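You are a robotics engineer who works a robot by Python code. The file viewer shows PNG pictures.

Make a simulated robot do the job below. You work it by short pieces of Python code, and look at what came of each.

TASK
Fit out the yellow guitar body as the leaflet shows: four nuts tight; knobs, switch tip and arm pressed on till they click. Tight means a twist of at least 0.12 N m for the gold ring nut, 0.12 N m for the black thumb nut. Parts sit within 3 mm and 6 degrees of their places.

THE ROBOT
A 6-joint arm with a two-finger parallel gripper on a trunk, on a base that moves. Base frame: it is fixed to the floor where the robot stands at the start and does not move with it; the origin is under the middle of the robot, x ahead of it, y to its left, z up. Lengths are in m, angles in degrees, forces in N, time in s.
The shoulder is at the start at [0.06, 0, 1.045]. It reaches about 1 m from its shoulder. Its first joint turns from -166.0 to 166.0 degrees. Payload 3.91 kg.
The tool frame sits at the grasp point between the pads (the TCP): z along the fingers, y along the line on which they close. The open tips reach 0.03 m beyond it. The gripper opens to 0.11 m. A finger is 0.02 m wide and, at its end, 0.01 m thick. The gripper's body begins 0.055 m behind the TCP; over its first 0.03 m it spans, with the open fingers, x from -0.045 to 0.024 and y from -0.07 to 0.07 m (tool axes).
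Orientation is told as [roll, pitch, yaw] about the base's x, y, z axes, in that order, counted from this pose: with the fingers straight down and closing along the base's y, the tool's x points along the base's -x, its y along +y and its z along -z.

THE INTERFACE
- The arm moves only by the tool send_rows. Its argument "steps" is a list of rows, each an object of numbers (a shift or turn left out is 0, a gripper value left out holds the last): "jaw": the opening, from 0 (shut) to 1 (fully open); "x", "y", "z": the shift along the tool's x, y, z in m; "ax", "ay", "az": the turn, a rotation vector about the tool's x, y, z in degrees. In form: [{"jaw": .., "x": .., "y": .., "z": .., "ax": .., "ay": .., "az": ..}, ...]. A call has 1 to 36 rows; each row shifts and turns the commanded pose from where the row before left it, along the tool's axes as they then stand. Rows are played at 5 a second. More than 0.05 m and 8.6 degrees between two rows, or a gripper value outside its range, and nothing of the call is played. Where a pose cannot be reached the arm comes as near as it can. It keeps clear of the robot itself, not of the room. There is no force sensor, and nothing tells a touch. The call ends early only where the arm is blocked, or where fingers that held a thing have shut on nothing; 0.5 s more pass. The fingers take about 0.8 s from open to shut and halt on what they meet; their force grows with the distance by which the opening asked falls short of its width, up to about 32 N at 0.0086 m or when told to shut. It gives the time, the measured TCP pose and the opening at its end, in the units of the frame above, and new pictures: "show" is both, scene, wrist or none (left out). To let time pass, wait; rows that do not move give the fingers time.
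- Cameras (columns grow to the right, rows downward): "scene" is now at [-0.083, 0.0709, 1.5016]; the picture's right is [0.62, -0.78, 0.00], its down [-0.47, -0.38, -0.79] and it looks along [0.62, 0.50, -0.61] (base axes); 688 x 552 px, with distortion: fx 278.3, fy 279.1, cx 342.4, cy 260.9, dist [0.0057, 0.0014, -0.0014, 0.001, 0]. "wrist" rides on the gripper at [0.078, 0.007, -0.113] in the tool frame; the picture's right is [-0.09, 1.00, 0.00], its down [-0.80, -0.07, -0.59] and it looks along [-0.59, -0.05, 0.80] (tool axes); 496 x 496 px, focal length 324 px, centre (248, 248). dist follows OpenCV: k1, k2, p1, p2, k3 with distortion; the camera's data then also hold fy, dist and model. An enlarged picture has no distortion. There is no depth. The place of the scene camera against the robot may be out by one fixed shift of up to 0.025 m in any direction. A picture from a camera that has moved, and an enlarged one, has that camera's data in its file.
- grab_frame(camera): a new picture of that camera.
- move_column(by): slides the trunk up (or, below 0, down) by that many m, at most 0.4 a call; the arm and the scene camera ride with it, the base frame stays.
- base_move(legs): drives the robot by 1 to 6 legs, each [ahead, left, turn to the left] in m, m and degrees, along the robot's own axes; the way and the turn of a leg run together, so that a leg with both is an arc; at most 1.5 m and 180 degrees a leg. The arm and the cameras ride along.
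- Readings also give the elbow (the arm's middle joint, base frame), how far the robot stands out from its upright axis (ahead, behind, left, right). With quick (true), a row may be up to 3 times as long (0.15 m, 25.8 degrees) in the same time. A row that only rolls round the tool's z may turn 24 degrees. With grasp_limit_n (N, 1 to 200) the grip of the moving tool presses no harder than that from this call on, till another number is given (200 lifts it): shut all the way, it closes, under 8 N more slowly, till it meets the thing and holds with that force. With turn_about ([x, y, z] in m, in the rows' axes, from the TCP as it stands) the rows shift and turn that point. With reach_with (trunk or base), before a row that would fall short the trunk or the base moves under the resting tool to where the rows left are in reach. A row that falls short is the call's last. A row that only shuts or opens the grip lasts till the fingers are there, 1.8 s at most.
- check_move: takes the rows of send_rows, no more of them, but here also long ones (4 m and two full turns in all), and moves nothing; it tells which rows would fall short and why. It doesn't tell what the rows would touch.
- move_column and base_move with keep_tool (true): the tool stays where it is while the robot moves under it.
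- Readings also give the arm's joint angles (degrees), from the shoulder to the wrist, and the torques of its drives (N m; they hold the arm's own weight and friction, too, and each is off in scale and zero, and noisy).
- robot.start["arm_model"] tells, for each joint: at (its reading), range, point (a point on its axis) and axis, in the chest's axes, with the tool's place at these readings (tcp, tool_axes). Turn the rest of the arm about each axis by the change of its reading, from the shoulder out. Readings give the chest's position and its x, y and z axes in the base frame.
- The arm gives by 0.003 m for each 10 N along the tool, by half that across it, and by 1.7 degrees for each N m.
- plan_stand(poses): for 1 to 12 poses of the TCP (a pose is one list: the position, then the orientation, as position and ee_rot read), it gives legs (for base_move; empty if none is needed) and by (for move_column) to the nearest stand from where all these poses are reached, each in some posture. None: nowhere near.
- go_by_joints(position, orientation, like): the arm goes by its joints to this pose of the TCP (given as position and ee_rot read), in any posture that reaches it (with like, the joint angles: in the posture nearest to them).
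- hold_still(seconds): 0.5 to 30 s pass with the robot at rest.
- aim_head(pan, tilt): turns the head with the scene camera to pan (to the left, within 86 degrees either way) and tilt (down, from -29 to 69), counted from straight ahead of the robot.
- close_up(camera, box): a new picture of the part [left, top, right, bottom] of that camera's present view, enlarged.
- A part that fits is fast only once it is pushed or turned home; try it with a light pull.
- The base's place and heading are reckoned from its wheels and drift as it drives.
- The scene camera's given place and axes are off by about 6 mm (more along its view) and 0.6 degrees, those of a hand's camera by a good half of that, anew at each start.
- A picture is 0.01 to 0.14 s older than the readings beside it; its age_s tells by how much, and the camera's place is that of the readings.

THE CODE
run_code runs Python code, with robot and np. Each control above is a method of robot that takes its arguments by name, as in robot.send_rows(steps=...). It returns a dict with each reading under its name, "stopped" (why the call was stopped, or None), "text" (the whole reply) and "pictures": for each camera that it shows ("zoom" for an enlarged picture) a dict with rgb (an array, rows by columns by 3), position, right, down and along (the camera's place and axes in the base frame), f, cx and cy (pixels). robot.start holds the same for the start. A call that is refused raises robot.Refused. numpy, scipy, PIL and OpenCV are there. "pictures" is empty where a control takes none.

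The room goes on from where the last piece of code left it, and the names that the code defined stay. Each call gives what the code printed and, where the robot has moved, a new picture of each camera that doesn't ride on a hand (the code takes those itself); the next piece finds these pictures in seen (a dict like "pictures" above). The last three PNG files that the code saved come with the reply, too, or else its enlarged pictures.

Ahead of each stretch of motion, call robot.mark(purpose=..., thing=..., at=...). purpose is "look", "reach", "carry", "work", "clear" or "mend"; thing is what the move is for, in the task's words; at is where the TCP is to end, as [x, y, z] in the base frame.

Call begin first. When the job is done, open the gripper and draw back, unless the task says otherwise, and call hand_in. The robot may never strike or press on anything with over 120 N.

Request:
begin()

```text
The code runs in /workdir/runs/start0.
t: 0.0
position: [0.2983, 0.3314, 1.1231]
ee_rot: [-0.1, -0.1, 5.2]
grip_width: 0.11
joint angles: [-63.5, 15.6, 0.0, 89.7, 0.0, 74.7, 58.3]
joint torques: [0.14, -12.41, 0.42, -8.3, -1.05, 0.01, -0.11]
elbow: [0.0885, 0.0598, 1.4734]
trunk travel left (down, up): [-0.46, 0.08]
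robot x, y, heading: [-0.004, -0.0011, 0.1]
stands out: [0.346, 0.28, 0.41, 0.28]
chest position: [0.0005, 0.0019, 1.045]
chest axes: [[1.0, 0.0, -0.0001], [0.0, 1.0, -0.001], [0.0001, 0.001, 1.0]]
head pan, tilt: [38.6, 37.3]
at 0 s; pictures: scene
```

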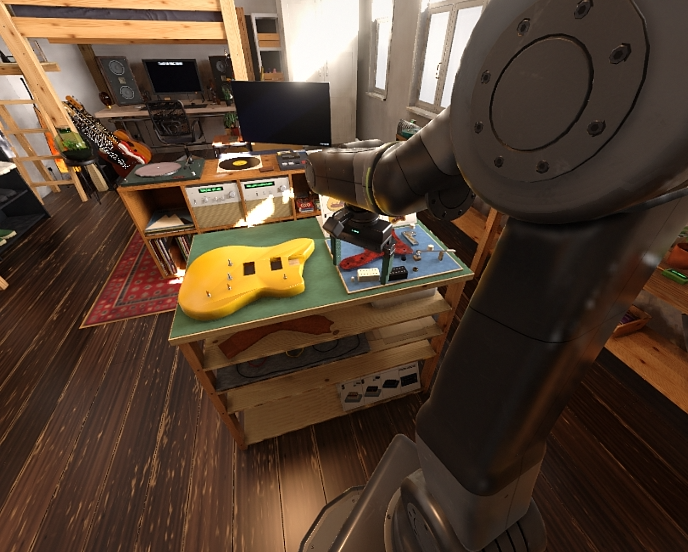

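```python
from PIL import Image
import json
def save(p,name):
    Image.fromarray(p['rgb']).save(name)
print({k:(v if k not in('pictures',) else None) for k,v in robot.start.items()})
r=robot.close_up(camera='scene',box=[165,190,345,350]); save(r['pictures']['zoom'],'a.png')
print({k:v for k,v in r['pictures']['zoom'].items() if k!='rgb'}, r['pictures']['zoom']['rgb'].shape)
r=robot.close_up(camera='scene',box=[310,180,480,310]); save(r['pictures']['zoom'],'b.png')
r=robot.grab_frame(camera='wrist'); save(r['pictures']['wrist'],'c.png')
print({k:v for k,v in r['pictures']['wrist'].items() if k!='rgb'})
```

```text
{'stopped': None, 'text': 't: 0.0\nposition: [0.2983, 0.3314, 1.1231]\nee_rot: [-0.1, -0.1, 5.2]\ngrip_width: 0.11\njoint angles: [-63.5, 15.6, 0.0, 89.7, 0.0, 74.7, 58.3]\njoint torques: [0.14, -12.41, 0.42, -8.3, -1.05, 0.01, -0.11]\nelbow: [0.0885, 0.0598, 1.4734]\ntrunk travel left (down, up): [-0.46, 0.08]\nrobot x, y, heading: [-0.004, -0.0011, 0.1]\nstands out: [0.346, 0.28, 0.41, 0.28]\nchest position: [0.0005, 0.0019, 1.045]\nchest axes: [[1.0, 0.0, -0.0001], [0.0, 1.0, -0.001], [0.0001, 0.001, 1.0]]\nhead pan, tilt: [38.6, 37.3]', 't': 0.0, 'position': [0.2983, 0.3314, 1.1231], 'ee_rot': [-0.1, -0.1, 5.2], 'grip_width': 0.11, 'joint angles': [-63.5, 15.6, 0.0, 89.7, 0.0, 74.7, 58.3], 'joint torques': [0.14, -12.41, 0.42, -8.3, -1.05, 0.01, -0.11], 'elbow': [0.0885, 0.0598, 1.4734], 'trunk travel left (down, up)': [-0.46, 0.08], 'robot x, y, heading': [-0.004, -0.0011, 0.1], 'stands out': [0.346, 0.28, 0.41, 0.28], 'chest position': [0.0005, 0.0019, 1.045], 'chest axes': [[1.0, 0.0, -0.0001], [0.0, 1.0, -0.001], [0.0001, 0.001, 1.0]], 'head pan, tilt': [38.6, 37.3], 'pictures': None, 'arm_model': {'at': [-63.47, 15.59, 0.0, 89.73, 0.0, 74.68, 58.29],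 'range': [[-164.0, 164.0], [-84.0, 118.0], [0.0, 0.0], [2.0, 152.0], [-164.0, 164.0], [-115.0, 115.0], [-172.0, 172.0]], 'point': [[0.06, -0.0008, -0.1799], [0.0599, -0.001, 0.0001], [0.0754, 0.0299, 0.1244], [0.09, 0.0589, 0.4278], [0.1338, 0.1465, 0.3492], [0.2975, 0.3287, 0.2847], [0.2975, 0.3288, 0.2147]], 'axis': [[0.0001, 0.001, -1.0], [-0.8947, 0.4467, 0.0004], [0.0, 0.0, 0.0], [-0.8947, 0.4467, 0.0004], [0.4309, 0.8631, -0.2634], [-0.8947, 0.4467, 0.0003], [0.0001, 0.0009, -1.0]], 'slides': [False, False, False, False, False, False, False], 'tcp': [0.2975, 0.3289, 0.0797], 'tool_axes': [[-0.9959, -0.0903, -0.0002], [-0.0903, 0.9959, 0.0009], [0.0001, 0.0009, -1.0]]}}
{'position': array([-0.083 ,  0.0709,  1.5016]), 'right': array([ 6.244e-01, -7.811e-01,  7.000e-04]), 'down': array([-0.4739, -0.3796, -0.7946]), 'along': array([ 0.6209,  0.4958, -0.6072]), 'f': 955.5, 'cx': 643.9, 'cy': 242.3, 'age_s': 0.078} (548, 688, 3)
{'position': array([0.2179, 0.3302, 1.2372]), 'right': array([-7.e-04,  1.e+00, -5.e-04]), 'down': array([0.8035, 0.0009, 0.5953]), 'along': array([ 0.5953, -0.    , -0.8035]), 'f': 323.5, 'cx': 248.0, 'cy': 248.0, 'age_s': 0.096}
at 0 s; pictures: a.png, b.png, c.png
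```

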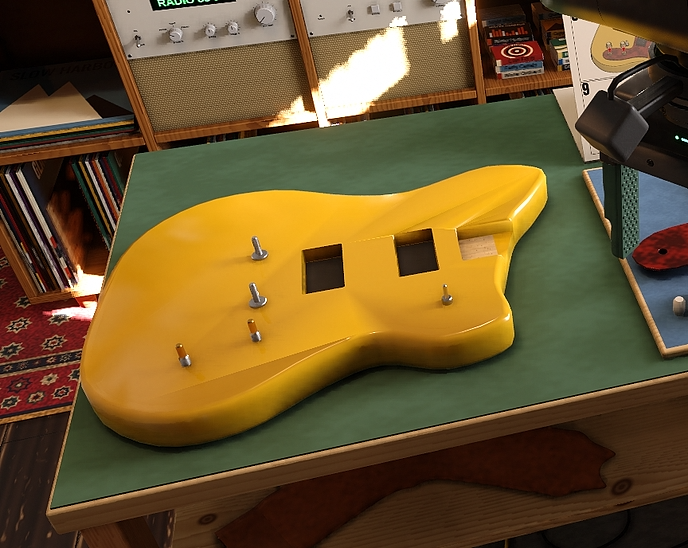

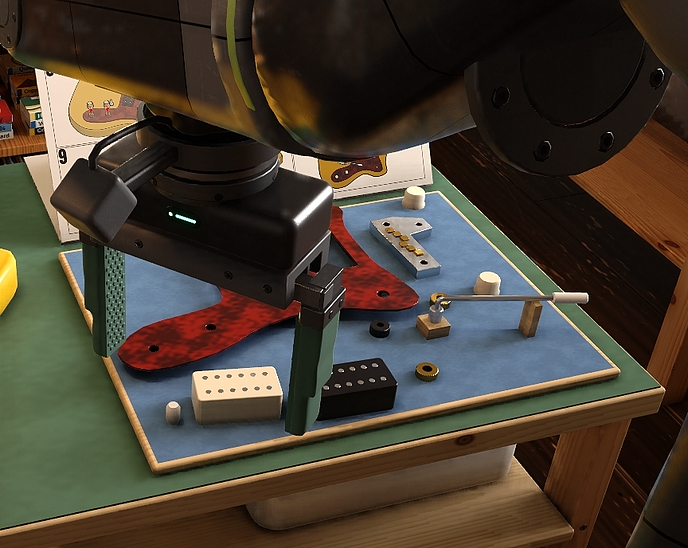

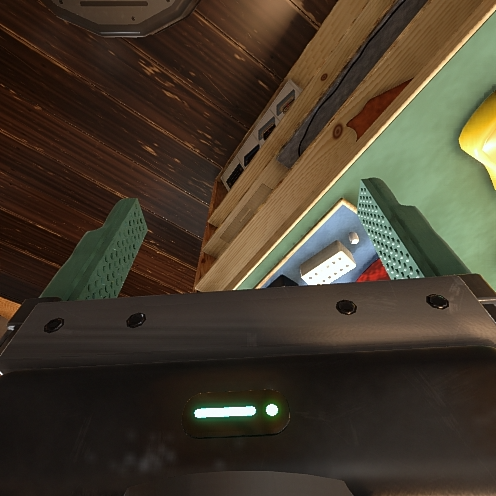

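```python
import cv2
from scipy.spatial.transform import Rotation as Rot
def ray(p,u,v):
    x=(u-p['cx'])/p['f']; y=(v-p['cy'])/p.get('fy',p['f'])
    if p.get('dist') is not None:
        K=np.array([[p['f'],0,p['cx']],[0,p.get('fy',p['f']),p['cy']],[0,0,1.]])
        x,y=cv2.undistortPoints(np.array([[[u,v]]],float),K,np.array(p['dist'],float))[0,0]
    d=np.array(p['along'])+x*np.array(p['right'])+y*np.array(p['down'])
    return np.array(p['position'],float),d/np.linalg.norm(d)
def onz(p,u,v,z):
    o,d=ray(p,u,v); return o+d*(z-o[2])/d[2]
def tri(*obs):
    A=np.zeros((3,3));b=np.zeros(3);rs=[]
    for p,u,v in obs:
        o,d=ray(p,u,v);M=np.eye(3)-np.outer(d,d);A+=M;b+=M@o;rs.append((M,o))
    X=np.linalg.solve(A,b)
    return X,[round(float(np.linalg.norm(M@(X-o))),4) for M,o in rs]
def proj(p,X):
    d=np.array(X)-np.array(p['position']);z=d@p['along']
    return np.array([p['cx']+p['f']*(d@p['right'])/z,p['cy']+p.get('fy',p['f'])*(d@p['down'])/z]).T
def zoom(cam,box,name=None):
    p=robot.close_up(camera=cam,box=[int(round(b)) for b in box])['pictures']['zoom']
    if name: save(p,name)
    return p
np.set_printoptions(precision=4,suppress=True)
S0=robot.start['pictures']['scene']
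A0=zoom('scene',[165,190,345,350]);B0=zoom('scene',[310,180,480,310]);W0=robot.grab_frame(camera='wrist')['pictures']['wrist']
print(tri((B0,173,405),(W0,354,241)))
print(tri((B0,157,472),(W0,343,199)))
for z in (0.85,0.9):
  print([onz(S0,u,v,z) for u,v in [(169,341),(474,274),(191,236)]])
Z=zoom('scene',[312,185,368,230],'a.png')
Z=zoom('scene',[372,205,428,250],'b.png')
Z=zoom('scene',[395,235,460,285],'c.png')
```

```text
(array([0.4132, 0.4353, 0.9682]), [0.0054, 0.0054])
(array([0.3859, 0.4282, 0.9278]), [0.0054, 0.0054])
[array([-0.0084,  0.7516,  0.85  ]), array([0.8201, 0.1816, 0.85  ]), array([0.3094, 1.2285, 0.85  ])]
[array([-0.0141,  0.6993,  0.9   ]), array([0.7508, 0.1732, 0.9   ]), array([0.2792, 1.1397, 0.9   ])]
at 0 s; pictures: a.png, b.png, c.png
```

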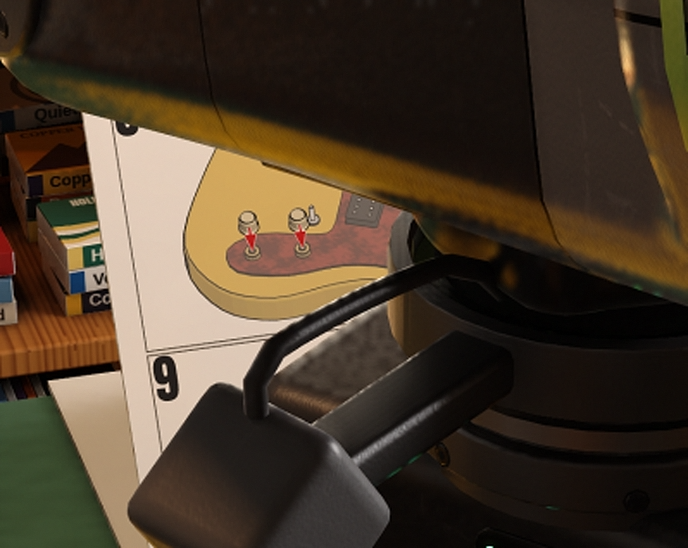

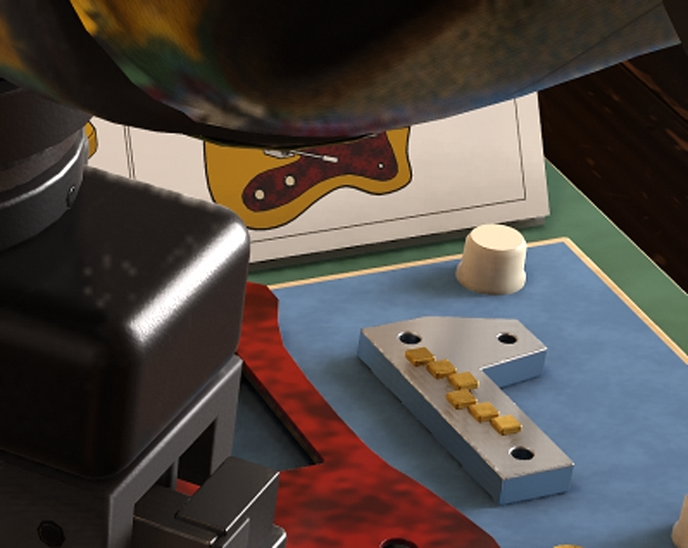

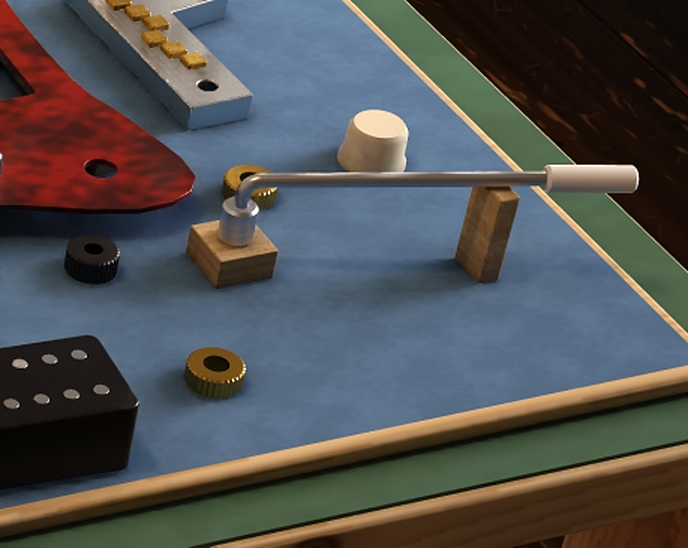

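```python
print('leg foot',onz(S0,242,449,0),onz(S0,420,397,0))
for z in (0.91,0.93,0.95):
    a=onz(A0,48,512,z);b=onz(B0,664,388,z)
    u=(b-a)/np.linalg.norm(b-a);n=np.array([-u[1],u[0],0])
    print(z,a,b,np.degrees(np.arctan2(u[1],u[0])),a@n,a@u,b@u, 'foot',onz(S0,242,449,0)@u,onz(S0,242,449,0)@n)
z=0.93
pts={'pot1':onz(A0,185,362,z+.045),'pot2':onz(A0,255,337,z+.045),'stud far':onz(A0,260,256,z+.045),'switch':onz(A0,447,300,z+.045),'tip':onz(B0,173,420,z),'knobfar':onz(B0,414,205,z),'armend':onz(B0,585,298,z+.04),'pickup':onz(B0,237,410,z)}
for k,v in pts.items(): print(k,v,round(v@u,3),round(v@n,3))
AM=robot.start['arm_model']
P=np.array(AM['point']);print(np.linalg.norm(P[3]-P[1]),np.linalg.norm(P[5]-P[3]))
```

```text
leg foot [0.0171 0.7565 0.    ] [0.768 0.212 0.   ]
0.91 [-0.0135  0.6937  0.91  ] [0.7409 0.1725 0.91  ] -34.64251743562331 0.5630377819048286 -0.4054435701588532 0.5114745141899463 foot -0.41601648629245547 0.6320881260409072
0.93 [-0.0159  0.6726  0.93  ] [0.713 0.169 0.93 ] -34.64251743562331 0.5443802761068448 -0.3954079100169763 0.4905122674910927 foot -0.4160164862924554 0.6320881260409072
0.95 [-0.0182  0.6516  0.95  ] [0.6852 0.1656 0.95  ] -34.64251743562331 0.5257227703088614 -0.38537224987509966 0.4695500207922395 foot -0.4160164862924554 0.6320881260409072
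pot1 [0.1119 0.6841 0.975 ] -0.297 0.626
pot2 [0.1624 0.6665 0.975 ] -0.245 0.641
stud far [0.2261 0.7552 0.975 ] -0.243 0.75
switch [0.2895 0.5802 0.975 ] -0.092 0.642
tip [0.4407 0.4485 0.93  ] 0.108 0.619
knobfar [0.844  0.4547 0.93  ] 0.436 0.854
armend [0.7328 0.2501 0.97  ] 0.461 0.622
pickup [0.4807 0.417  0.93  ] 0.158 0.616
0.43292182897146686 0.36922337412466183
at 0 s; pictures: none, as the robot has not moved
```

```python
U=np.array([np.cos(np.radians(-34.64)),np.sin(np.radians(-34.64)),0]);N=np.array([-U[1],U[0],0])
tgt=0.02*U+0.185*N
th=np.radians(-34.7)
V=np.array([[np.sin(th)/th,-(1-np.cos(th))/th],[(1-np.cos(th))/th,np.sin(th)/th]])
al=np.linalg.solve(V,tgt[:2]-np.array([-0.004,-0.001]))
print(al)
end=tgt+0.30*U+0.33*N
robot.mark(purpose='reach',thing='bench with the guitar body, parts and leaflet',at=[float(end[0]),float(end[1]),1.123])
r=robot.base_move(legs=[[float(al[0]),float(al[1]),-34.7]])
print(r['text'])
S1=r['pictures']['scene']
r=robot.aim_head(pan=74,tilt=45)
print(r['text'])
S2=r['pictures']['scene']
for s in (S1,S2): print({k:v for k,v in s.items() if k!='rgb'})
```

```text
[0.0788 0.1755]
t: 2.3
position: [0.5561, 0.2492, 1.1236]
ee_rot: [-0.1, -0.1, -29.0]
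grip_width: 0.11
joint angles: [-63.5, 15.6, 0.0, 89.8, 0.0, 74.7, 58.3]
joint torques: [-0.19, -12.13, 0.02, -8.62, -1.04, 0.06, -0.02]
elbow: [0.2323, 0.1431, 1.4711]
trunk travel left (down, up): [-0.46, 0.08]
robot x, y, heading: [0.125, 0.14, -34.1]
stands out: [0.345, 0.28, 0.411, 0.28]
chest position: [0.1238, 0.1412, 1.0449]
chest axes: [[0.8283, -0.5603, -0.0001], [0.5603, 0.8283, -0.0011], [0.0007, 0.0008, 1.0]]
head pan, tilt: [38.6, 37.3]
t: 3.8
position: [0.556, 0.2491, 1.1238]
ee_rot: [-0.1, -0.1, -29.0]
grip_width: 0.11
joint angles: [-63.5, 15.6, 0.0, 89.8, 0.0, 74.7, 58.3]
joint torques: [-0.24, -12.49, 0.29, -8.15, -0.94, 0.0, -0.1]
elbow: [0.2323, 0.1431, 1.4711]
trunk travel left (down, up): [-0.46, 0.08]
robot x, y, heading: [0.1251, 0.14, -34.1]
stands out: [0.345, 0.28, 0.41, 0.28]
chest position: [0.1238, 0.1412, 1.0449]
chest axes: [[0.8283, -0.5602, 0.0], [0.5602, 0.8283, -0.001], [0.0006, 0.0008, 1.0]]
head pan, tilt: [74.0, 45.0]
{'position': array([0.0948, 0.2463, 1.5016]), 'right': array([ 0.0795, -0.9968,  0.0008]), 'down': array([-0.6053, -0.0489, -0.7945]), 'along': array([ 0.792 ,  0.0627, -0.6073]), 'f': 278.3, 'cx': 342.4, 'cy': 260.9, 'fy': 279.1, 'dist': array([ 0.0057,  0.0014, -0.0014,  0.001 ,  0.    ]), 'model': 'radial', 'age_s': 0.088}
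{'position': array([0.0629, 0.3036, 1.4872]), 'right': array([ 0.6421, -0.7666,  0.0002]), 'down': array([-0.5425, -0.4546, -0.7064]), 'along': array([ 0.5416,  0.4535, -0.7078]), 'f': 278.3, 'cx': 342.4, 'cy': 260.9, 'fy': 279.1, 'dist': array([ 0.0057,  0.0014, -0.0014,  0.001 ,  0.    ]), 'model': 'radial', 'age_s': 0.066}
at 4 s; pictures: scene
```

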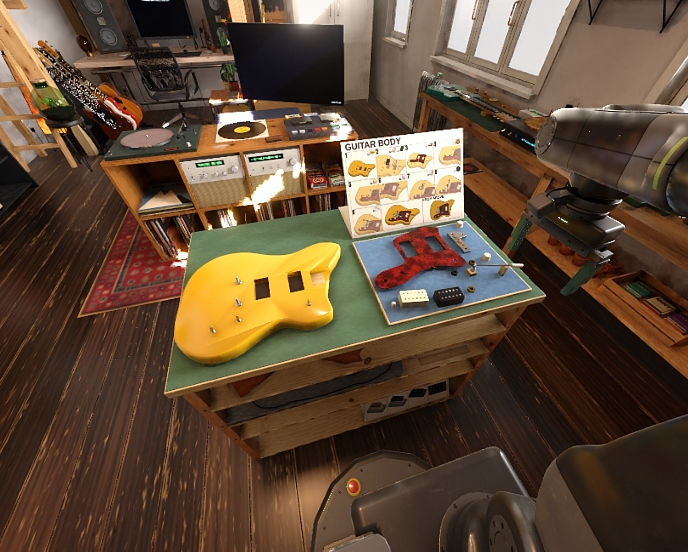

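```python
zoom('scene',[335,122,475,242],'a.png')
zoom('scene',[338,135,412,195],'b.png')
zoom('scene',[398,125,472,185],'c.png');
```

```text
at 4 s; pictures: a.png, b.png, c.png
```

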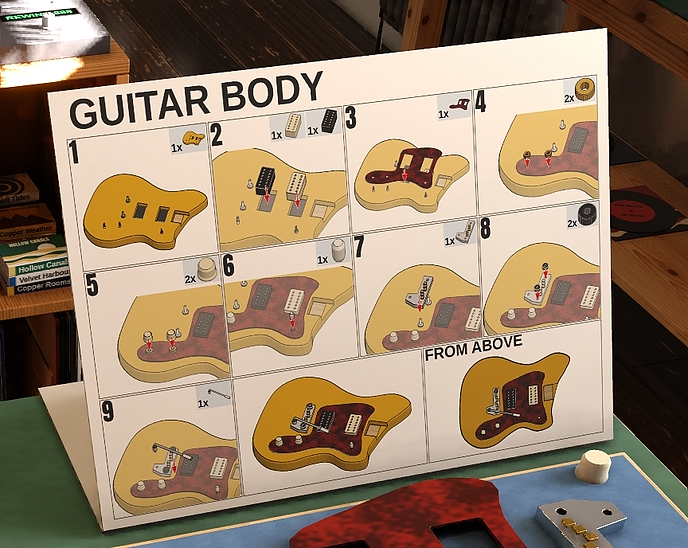

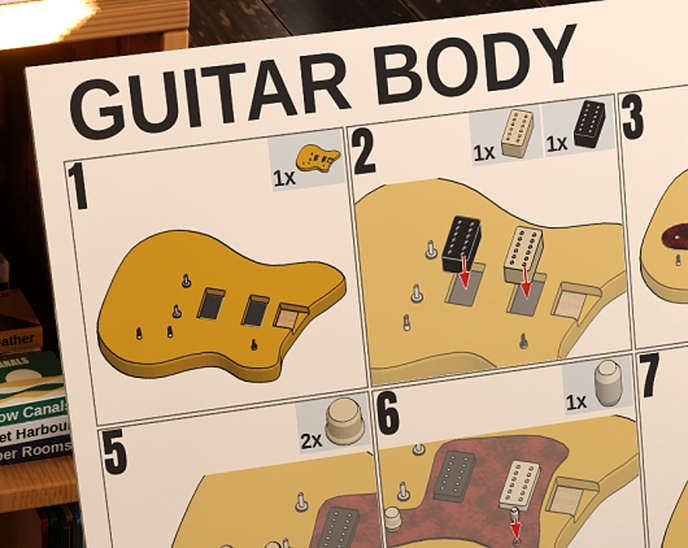

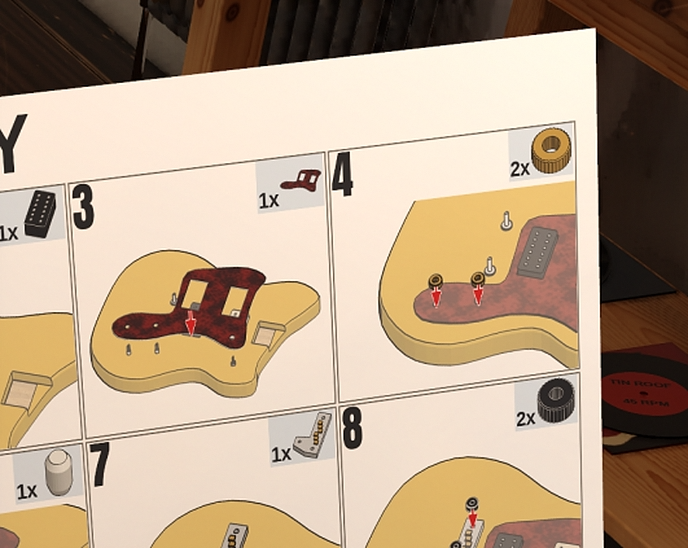

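```python
zoom('scene',[405,165,467,205],'a.png')
zoom('scene',[350,195,425,240],'b.png')
zoom('scene',[418,188,466,228],'c.png');
```

```text
at 4 s; pictures: a.png, b.png, c.png
```

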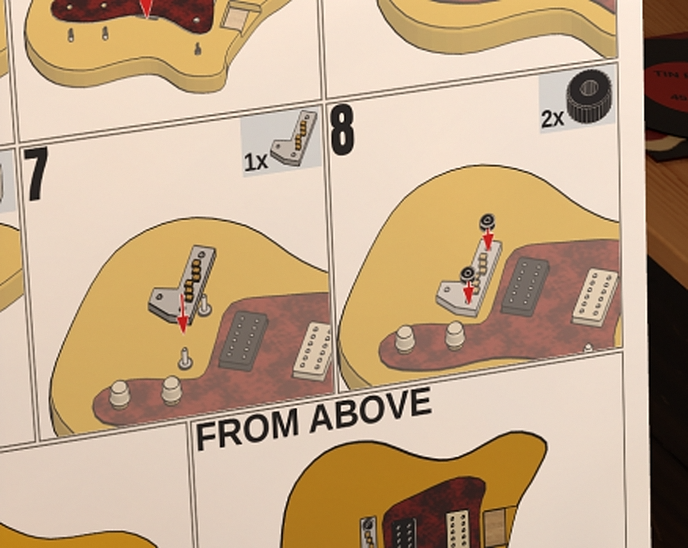

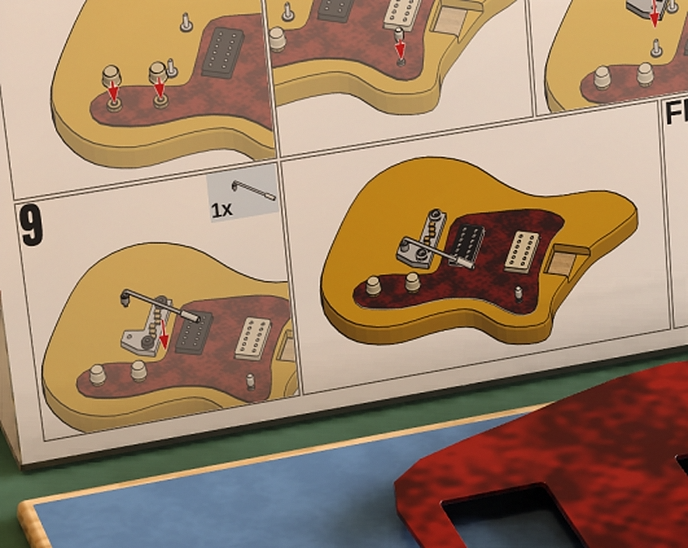

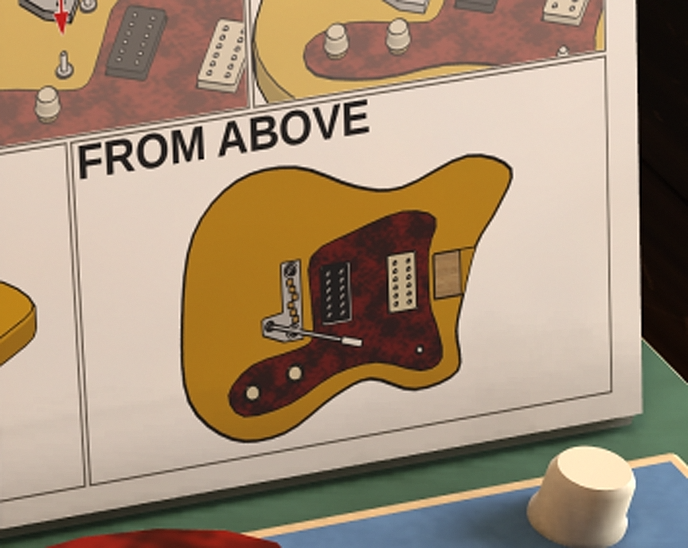

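```python
T2=zoom('scene',[350,205,540,335],'a.png')
G2=zoom('scene',[168,232,348,372],'b.png')
T2b=zoom('scene',[435,245,530,310],'c.png');
```

```text
at 4 s; pictures: a.png, b.png, c.png
```

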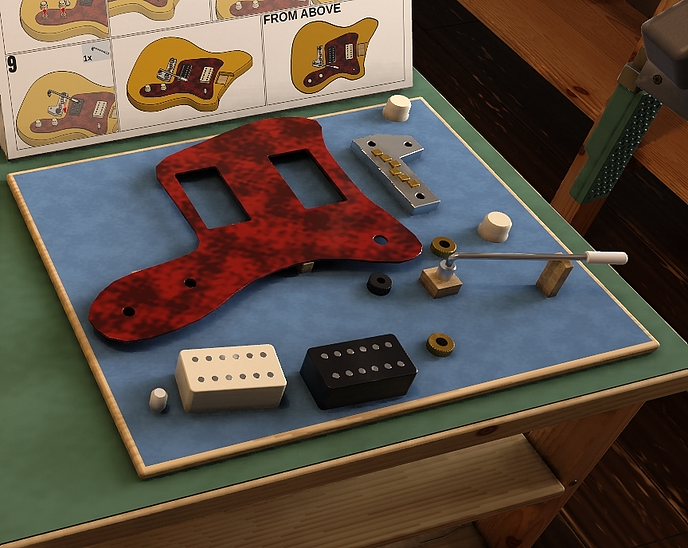

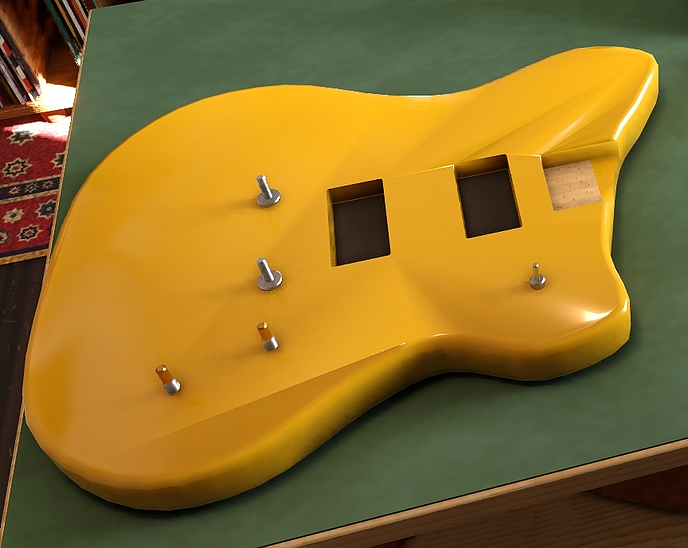

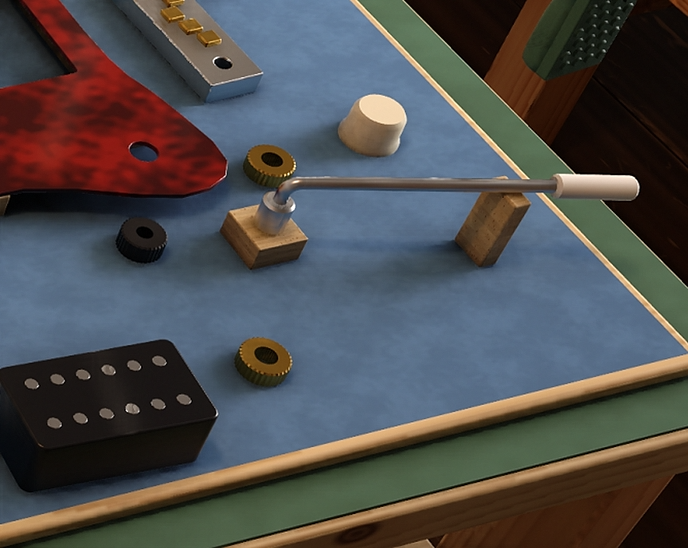

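```python
import pickle
PICS={}
def keep(name,p,r=None):
    p=dict(p); 
    if r is not None:
        p['tcp']=np.array(r['position']);p['rot']=np.array(r['ee_rot']);p['grip']=r['grip_width'];p['q']=np.array(r['joint angles']);p['chest']=np.array(r['chest position']);p['head']=r['head pan, tilt']
    PICS[name]=p;return p
LAST=r
def zk(name,cam,box,fn=None):
    rr=robot.close_up(camera=cam,box=[int(round(b)) for b in box])
    p=keep(name,rr['pictures']['zoom'],rr if 'position' in rr else LAST);p['cam']=cam;p['box']=box
    if fn: save(p,fn)
    return p
p=zk('s2_pots','scene',[200,295,256,340],'a.png')
p=zk('s2_studs','scene',[222,265,278,310],'b.png')
p=zk('s2_sw','scene',[275,265,331,310],'c.png')
print({k:v for k,v in p.items() if k!='rgb'})
print(robot.close_up(camera='scene',box=[275,265,331,310]).keys())
```

```text
{'position': array([0.0629, 0.3036, 1.4872]), 'right': array([ 0.6421, -0.7666,  0.0002]), 'down': array([-0.5425, -0.4546, -0.7064]), 'along': array([ 0.5416,  0.4535, -0.7078]), 'f': 3391.7, 'cx': 824.7, 'cy': -49.6, 'age_s': 0.066, 'tcp': array([0.556 , 0.2491, 1.1238]), 'rot': array([ -0.1,  -0.1, -29. ]), 'grip': 0.11, 'q': array([-63.5,  15.6,   0. ,  89.8,   0. ,  74.7,  58.3]), 'chest': array([0.1238, 0.1412, 1.0449]), 'head': [74.0, 45.0], 'cam': 'scene', 'box': [275, 265, 331, 310]}
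dict_keys(['stopped', 'text', '12.19 times; it has an f, cx and cy of its own', 'pictures'])
at 4 s; pictures: a.png, b.png, c.png
```

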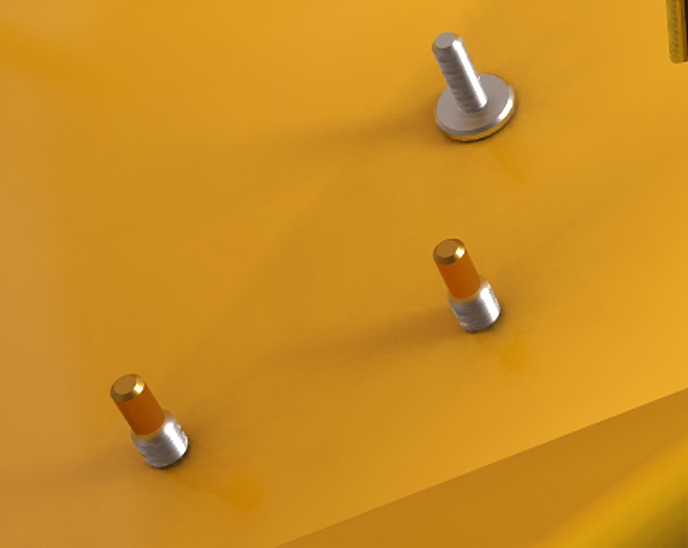

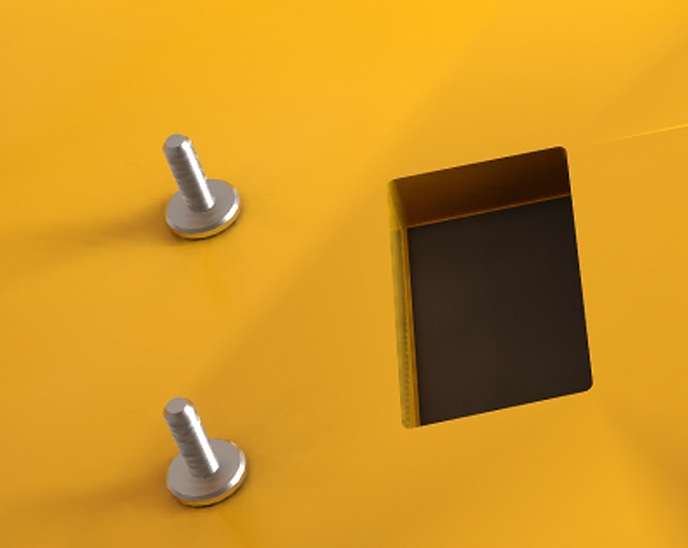

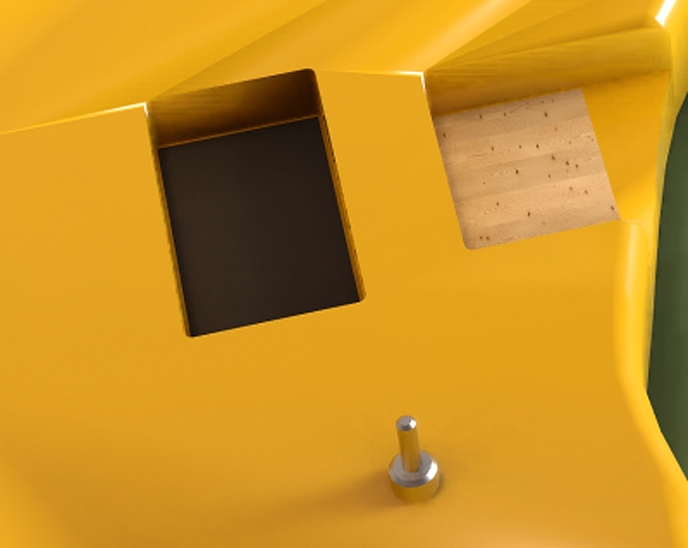

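```python
p=zk('s2_pu','scene',[385,270,470,325],'a.png')
p=zk('s2_pg','scene',[370,215,475,295],'b.png')
p=zk('s2_br','scene',[430,215,486,260],'c.png')
```

```text
at 4 s; pictures: a.png, b.png, c.png
```

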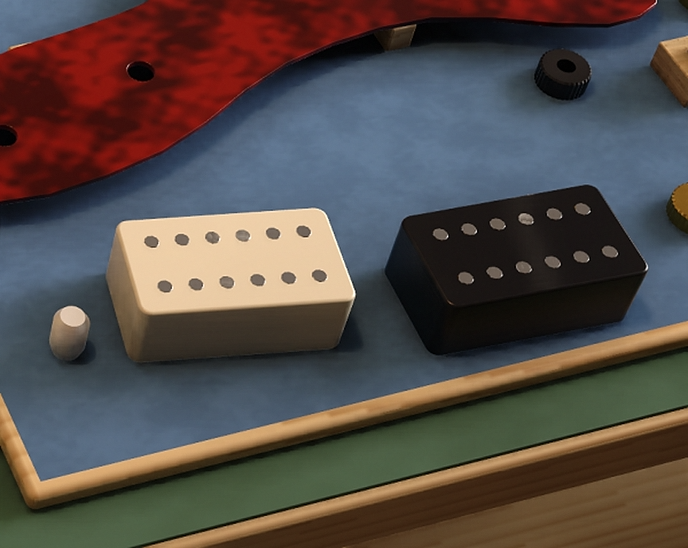

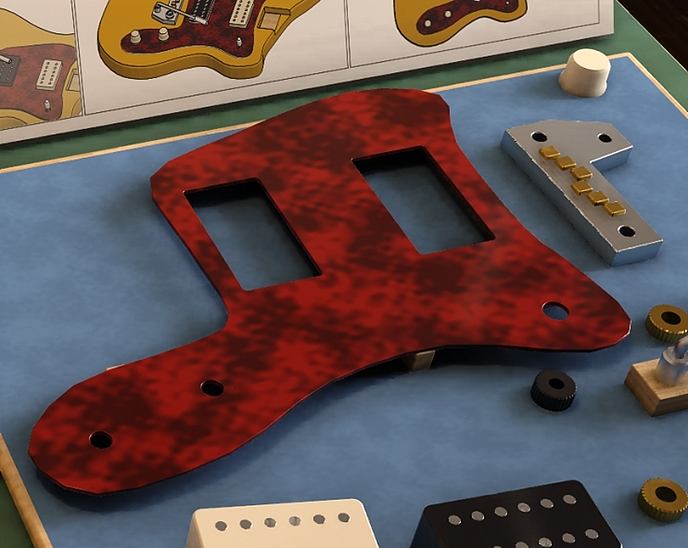

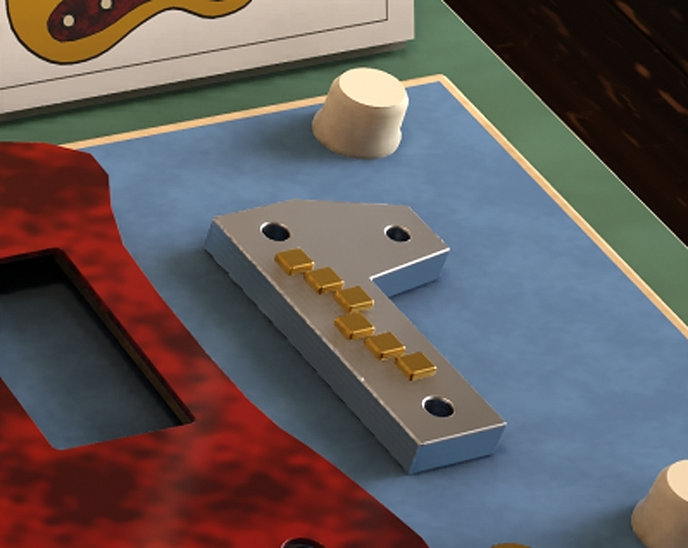

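```python
BM=np.array([U,N,[0,0,1.]])  # base->bench
def b2(X): return np.asarray(X)@BM.T
def w2(x): return np.asarray(x)@BM
for nm,o in {'pot1top':[(A0,179.5,346),(G2,162,368)],'pot2top':[(A0,251,322),(G2,262,325)],'studfar':[(A0,255,238),(G2,260.5,178)],'sw':[(A0,445,286),(G2,535,265)],'traycorner':[(B0,157,472),(T2,142,475)],'traycorner2':[(B0,620,373),(T2,659,345)],'gold':[(B0,427,368),(T2,441,341)],'knobfar':[(B0,415,191),(T2,399,100)]}.items():
    X,e=tri(*o);print(nm,b2(X),e)
rr=robot.grab_frame(camera='wrist');print(rr.keys())
p=keep('w1',rr['pictures']['wrist'],LAST);p['cam']='wrist';save(p,'a.png')
print({k:v for k,v in p.items() if k!='rgb'})
p=zk('w1_l','wrist',[70,170,190,290],'b.png')
p=zk('w1_r','wrist',[330,160,450,280],'c.png')
print({k:v for k,v in p.items() if k!='rgb'})
```

```text
pot1top [-0.3162  0.6895  0.94  ] [0.0008, 0.0008]
pot2top [-0.2597  0.7065  0.9378] [0.001, 0.001]
studfar [-0.2578  0.8243  0.9442] [0.0015, 0.0015]
sw [-0.0907  0.7087  0.9361] [0.0011, 0.0011]
traycorner [0.0954 0.622  0.8754] [0.0013, 0.0013]
traycorner2 [0.5227 0.6226 0.8764] [0.0002, 0.0002]
gold [0.353  0.6628 0.8897] [0.0009, 0.0009]
knobfar [0.4852 0.9338 0.8926] [0.001, 0.001]
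dict_keys(['stopped', 'text', 'taken', 'pictures'])
{'position': array([0.4911, 0.2923, 1.2373]), 'right': array([ 0.5581,  0.8298, -0.0002]), 'down': array([ 0.6673, -0.4487,  0.5946]), 'along': array([ 0.4933, -0.3319, -0.804 ]), 'f': 323.5, 'cx': 248.0, 'cy': 248.0, 'age_s': 0.084, 'tcp': array([0.556 , 0.2491, 1.1238]), 'rot': array([ -0.1,  -0.1, -29. ]), 'grip': 0.11, 'q': array([-63.5,  15.6,   0. ,  89.8,   0. ,  74.7,  58.3]), 'chest': array([0.1238, 0.1412, 1.0449]), 'head': [74.0, 45.0], 'cam': 'wrist'}
{'position': array([0.4911, 0.2923, 1.2373]), 'right': array([ 0.5581,  0.8298, -0.0002]), 'down': array([ 0.6673, -0.4487,  0.5946]), 'along': array([ 0.4933, -0.3319, -0.804 ]), 'f': 1337.2, 'cx': -338.9, 'cy': 363.7, 'age_s': 0.084, 'tcp': array([0.556 , 0.2491, 1.1238]), 'rot': array([ -0.1,  -0.1, -29. ]), 'grip': 0.11, 'q': array([-63.5,  15.6,   0. ,  89.8,   0. ,  74.7,  58.3]), 'chest': array([0.1238, 0.1412, 1.0449]), 'head': [74.0, 45.0], 'cam': 'wrist', 'box': [330, 160, 450, 280]}
at 4 s; pictures: a.png, b.png, c.png
```

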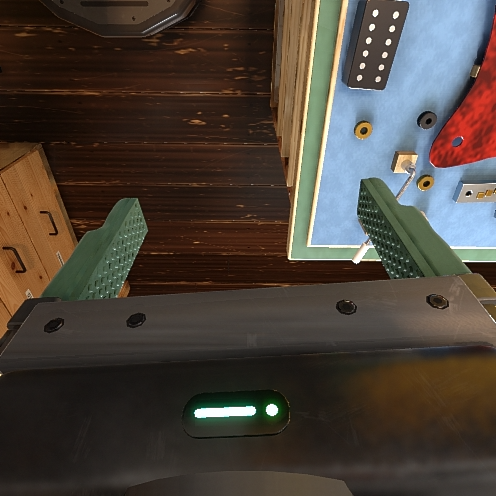

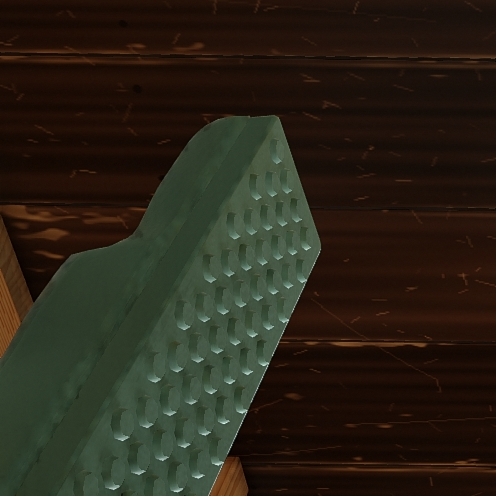

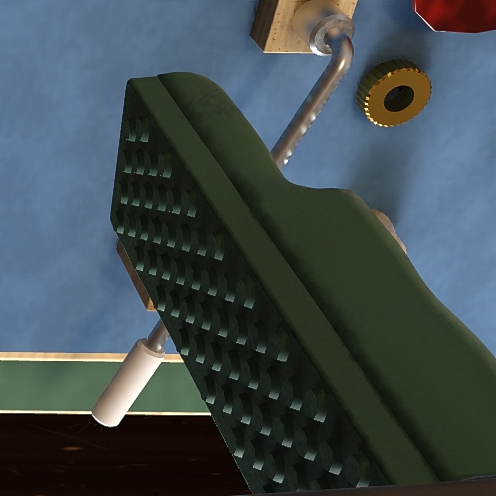

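```python
p=zk('w1_pu','wrist',[320,0,480,160],'a.png')
w=PICS['w1']
for nm,o in {'gold':[(w,364,129.5),(T2,441,341)],'black':[(w,428,119.5),(T2,380,279)],'corner':[(w,307,246.5),(T2,659,345)],'pghole':[(w,458,141.5),(T2,381,240)]}.items():
    X,e=tri(*o);print(nm,b2(X),e)
print('edge',b2(onz(w,288,259,0.87)),b2(onz(w,318,0,0.87)))
print('base', b2(onz(S2,385,450,0.25)),b2(onz(S2,497,447,0.85)),b2(np.array([0.125,0.14,0])))
zoom('scene',[300,400,560,552],'b.png');
```

```text
gold [0.3261 0.6353 0.9246] [0.0052, 0.0052]
black [0.317  0.6978 0.9224] [0.0082, 0.0082]
corner [0.4579 0.5897 0.9368] [0.0009, 0.0009]
pghole [0.3378 0.7333 0.924 ] [0.0078, 0.0078]
edge [0.5286 0.5812 0.87  ] [0.2307 0.5826 0.87  ]
base [0.0955 0.4716 0.25  ] [0.2014 0.329  0.85  ] [0.0233 0.1862 0.    ]
at 4 s; pictures: a.png, b.png
```

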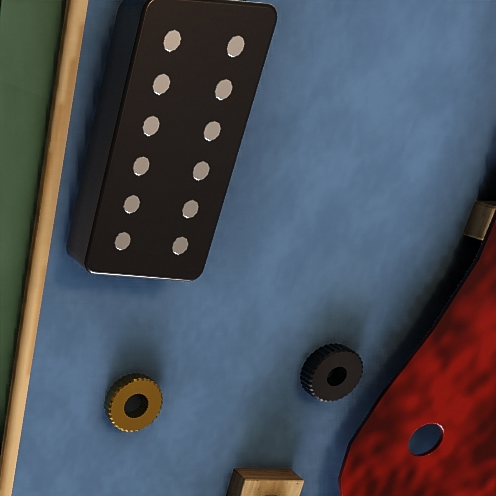

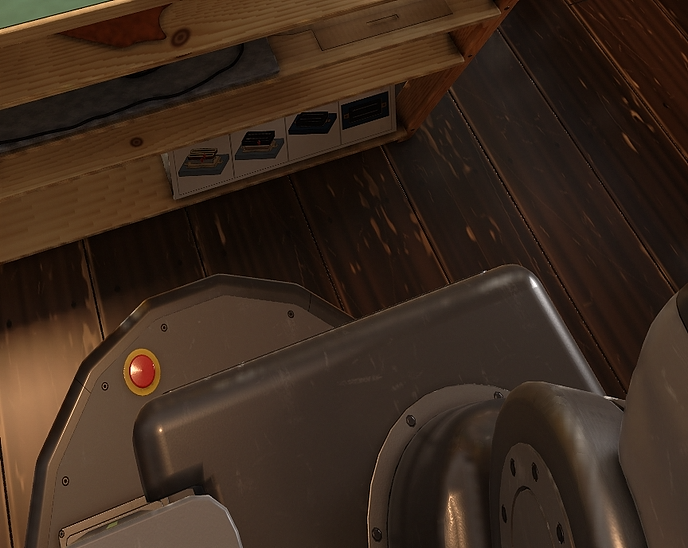

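```python
from scipy.optimize import least_squares
R0=np.diag([-1.,1,-1])
def Rof(rpy): return Rot.from_euler('xyz',rpy,degrees=True).as_matrix()@R0
def camR(p): return np.array([p['right'],p['down'],p['along']],float).T
w=PICS['w1'];Rt=Rof(w['rot'])
print('cam in tool',Rt.T@(w['position']-w['tcp']),Rt.T@camR(w))
Rt0=Rof(robot.start['ee_rot']);print(Rt0.T@(W0['position']-np.array(robot.start['position'])),Rt0.T@camR(W0))
for nm,uv in [('w1_l',(279,116)),('w1_l',(321,250)),('w1_r',(128,78)),('w1_r',(111,220))]:
    o,d=ray(PICS[nm],*uv);o=Rt.T@(o-w['tcp']);d=Rt.T@d
    print(nm,o+d*(0.03-o[2])/d[2])
# bench edge from the two wrist views
for z in (0.86,0.87,0.88,0.89,0.9,0.92):
    print(z,b2(onz(W0,343,199,z)),b2(onz(w,307,246.5,z)),b2(onz(w,345,0,z)),b2(onz(T2,142,475,z)),b2(onz(T2,659,345,z)))
```

```text
cam in tool [ 0.0775  0.0061 -0.1136] [[-0.0858 -0.8022 -0.591 ]
 [ 0.9963 -0.07   -0.0497]
 [-0.0014 -0.5931  0.8051]]
[ 0.08    0.0059 -0.1143] [[-0.0899 -0.8013 -0.5914]
 [ 0.9959 -0.073  -0.0525]
 [-0.0011 -0.5938  0.8046]]
w1_l [ 0.0074 -0.0546  0.03  ]
w1_l [-0.0118 -0.0547  0.03  ]
w1_r [0.0082 0.0544 0.03  ]
w1_r [-0.0108  0.0546  0.03  ]
0.86 [0.0855 0.611  0.86  ] [0.5131 0.6083 0.86  ] [0.2302 0.6093 0.86  ] [0.0994 0.6302 0.86  ] [0.5397 0.6316 0.86  ]
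0.87 [0.083  0.6053 0.87  ] [0.5058 0.606  0.87  ] [0.2304 0.6069 0.87  ] [0.0959 0.6247 0.87  ] [0.5292 0.6261 0.87  ]
0.88 [0.0806 0.5996 0.88  ] [0.4985 0.6036 0.88  ] [0.2306 0.6045 0.88  ] [0.0924 0.6192 0.88  ] [0.5187 0.6206 0.88  ]
0.89 [0.0781 0.5939 0.89  ] [0.4912 0.6013 0.89  ] [0.2308 0.6022 0.89  ] [0.0889 0.6137 0.89  ] [0.5081 0.6151 0.89  ]
0.9 [0.0756 0.5881 0.9   ] [0.4839 0.5989 0.9   ] [0.231  0.5998 0.9   ] [0.0854 0.6082 0.9   ] [0.4976 0.6096 0.9   ]
0.92 [0.0706 0.5767 0.92  ] [0.4693 0.5942 0.92  ] [0.2314 0.595  0.92  ] [0.0784 0.5972 0.92  ] [0.4765 0.5985 0.92  ]
at 4 s; pictures: none, as the robot has not moved
```

```python
e=np.array(LAST['position'])+0.025*U+0.08*N
robot.mark(purpose='reach',thing='tray with the parts',at=[float(x) for x in e])
r=robot.base_move(legs=[[0.025,0.08,0]]);LAST=r
print(r['text'])
S3=keep('s3',r['pictures']['scene'],r);S3['cam']='scene'
rr=robot.grab_frame(camera='wrist');p=keep('w2',rr['pictures']['wrist'],LAST);p['cam']='wrist';save(p,'a.png')
Rt=Rof(p['rot']);print('cam in tool',Rt.T@(p['position']-p['tcp']),Rt.T@camR(p)); print(b2(r['position']),b2(S3['position']))
```

```text
t: 5.2
position: [0.6216, 0.3011, 1.1236]
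ee_rot: [-0.2, -0.1, -29.0]
grip_width: 0.11
joint angles: [-63.5, 15.6, 0.0, 89.8, 0.0, 74.7, 58.3]
joint torques: [0.13, -12.59, 0.73, -8.54, -0.98, 0.05, -0.13]
elbow: [0.2969, 0.1916, 1.4725]
trunk travel left (down, up): [-0.46, 0.08]
robot x, y, heading: [0.1855, 0.1928, -34.2]
stands out: [0.345, 0.28, 0.411, 0.28]
chest position: [0.1888, 0.194, 1.0443]
chest axes: [[0.8279, -0.5608, -0.0001], [0.5608, 0.8279, -0.0012], [0.0008, 0.0009, 1.0]]
head pan, tilt: [74.0, 45.0]
cam in tool [ 0.078   0.0055 -0.1133] [[-0.0855 -0.8028 -0.5902]
 [ 0.9964 -0.0683 -0.0515]
 [ 0.0011 -0.5924  0.8057]]
[0.3403 0.6011 1.1236] [-0.0967  0.3655  1.4872]
at 5 s; pictures: scene, a.png
```

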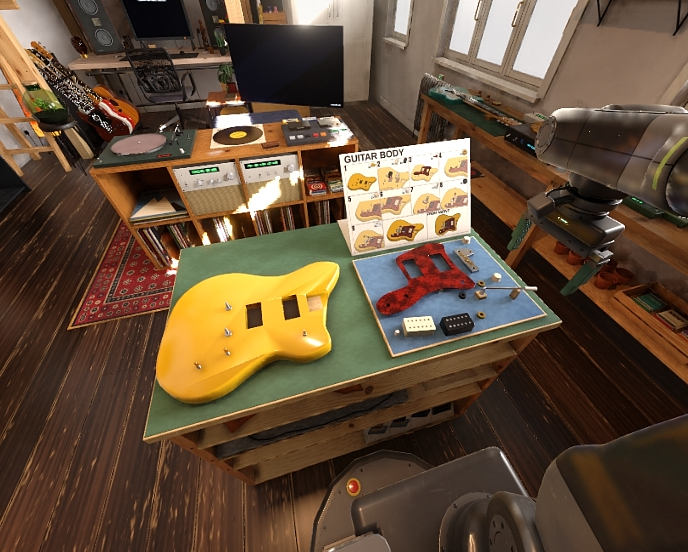

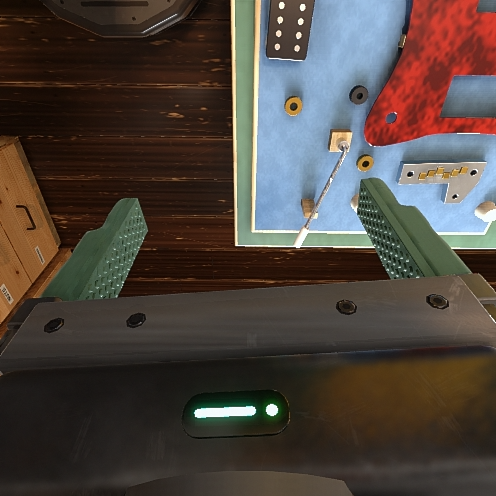

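```python
import time
def mosaic(name,cam,region=None,scale=None):
    if cam=='wrist': W,H,f0,cx0,cy0=496,496,323.5,248.,248.; region=region or [0,0,496,300]; scale=scale or 4
    else: W,H,f0,cx0,cy0=688,548,278.3,342.4,260.9; region=region or [140,225,570,415]; scale=scale or 6
    tw,thh=W/scale,H/scale
    l,t,rg,b=region
    nx=max(1,int(np.ceil((rg-l-tw)/(tw-4)))+1);ny=max(1,int(np.ceil((b-t-thh)/(thh-4)))+1)
    f=f0*scale;cx=(cx0-l)*scale;cy=(cy0-t)*scale
    out=np.zeros((int((b-t)*scale),int((rg-l)*scale),3),np.uint8)
    for y in np.linspace(t,max(t,b-thh),ny):
        for x in np.linspace(l,max(l,rg-tw),nx):
            z=zoom(cam,[x,y,x+tw,y+thh]);s=f/z['f']
            M=np.array([[s,0,cx-s*z['cx']+0.5*(s-1)],[0,s,cy-s*z['cy']+0.5*(s-1)]])
            im=cv2.warpAffine(z['rgb'],M,out.shape[1::-1],flags=cv2.INTER_CUBIC,borderMode=cv2.BORDER_REPLICATE)
            m=cv2.warpAffine(np.ones(z['rgb'].shape[:2],np.uint8),M,out.shape[1::-1],flags=cv2.INTER_NEAREST)>0
            out[m]=im[m]
    p=dict(z);p.update(rgb=out,f=f,cx=cx-0.5,cy=cy-0.5);p=keep(name,p,LAST);p['cam']=cam;p['region']=region;p['scale']=scale
    if 'CMD' in globals(): p['cmd']=(CMD['p'].copy(),CMD['R'].copy())
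    return p
def view(p,box=None,fn='a.png',k=None,marks=(),lines=(),gamma=1.0,ret=False,maxw=1000):
    if isinstance(p,str): p=PICS[p]
    im=p['rgb'];box=box or [0,0,im.shape[1],im.shape[0]]
    l,t,rg,b=[int(round(x)) for x in box]
    k=k or min(maxw/(rg-l),maxw*0.9/(b-t))
    M=np.array([[k,0,-k*l],[0,k,-k*t]],float)
    src=im if k>=1 else cv2.GaussianBlur(im,(0,0),0.4/k)
    o=cv2.warpAffine(src,M,(int((rg-l)*k),int((b-t)*k)),flags=cv2.INTER_CUBIC)
    if gamma!=1: o=(255*(o/255.)**gamma).astype(np.uint8)
    o=np.ascontiguousarray(o)
    st=[s for s in (5,10,20,50,100,200,500) if s*k>=55][0]
    for x in range(-(-l//st)*st,rg,st):
        X=int(round((x-l)*k));cv2.line(o,(X,0),(X,8),(255,255,255),1);cv2.putText(o,str(x),(X-12,20),0,0.38,(255,255,255),1,cv2.LINE_AA)
    for y in range(-(-t//st)*st,b,st):
        Y=int(round((y-t)*k));cv2.line(o,(0,Y),(8,Y),(255,255,255),1);cv2.putText(o,str(y),(10,Y+4),0,0.38,(255,255,255),1,cv2.LINE_AA)
    for m in marks:
        X,Y=int(round((m[0]-l)*k)),int(round((m[1]-t)*k));cv2.drawMarker(o,(X,Y),(0,255,255),cv2.MARKER_CROSS,9,1)
    cols=[(0,255,255),(255,0,255),(0,255,0),(255,255,255)]
    for i,ln in enumerate(lines):
        c=(0,255,255)
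        if isinstance(ln,tuple): ln,c=ln
        P=((np.array(ln)-[l,t])*k*16).round().astype(np.int32);cv2.polylines(o,[P],False,c,1,cv2.LINE_AA,4)
    if ret: return o
    Image.fromarray(o).save(fn)
t0=time.time()
mosaic('S3','scene');mosaic('W3','wrist',[220,0,496,260]);print(time.time()-t0)
view('S3',[0,150,1250,1100],'a.png');view('S3',[1250,30,2550,830],'b.png');view('W3',None,'c.png')
```

```text
18.861965656280518
at 5 s; pictures: a.png, b.png, c.png
```

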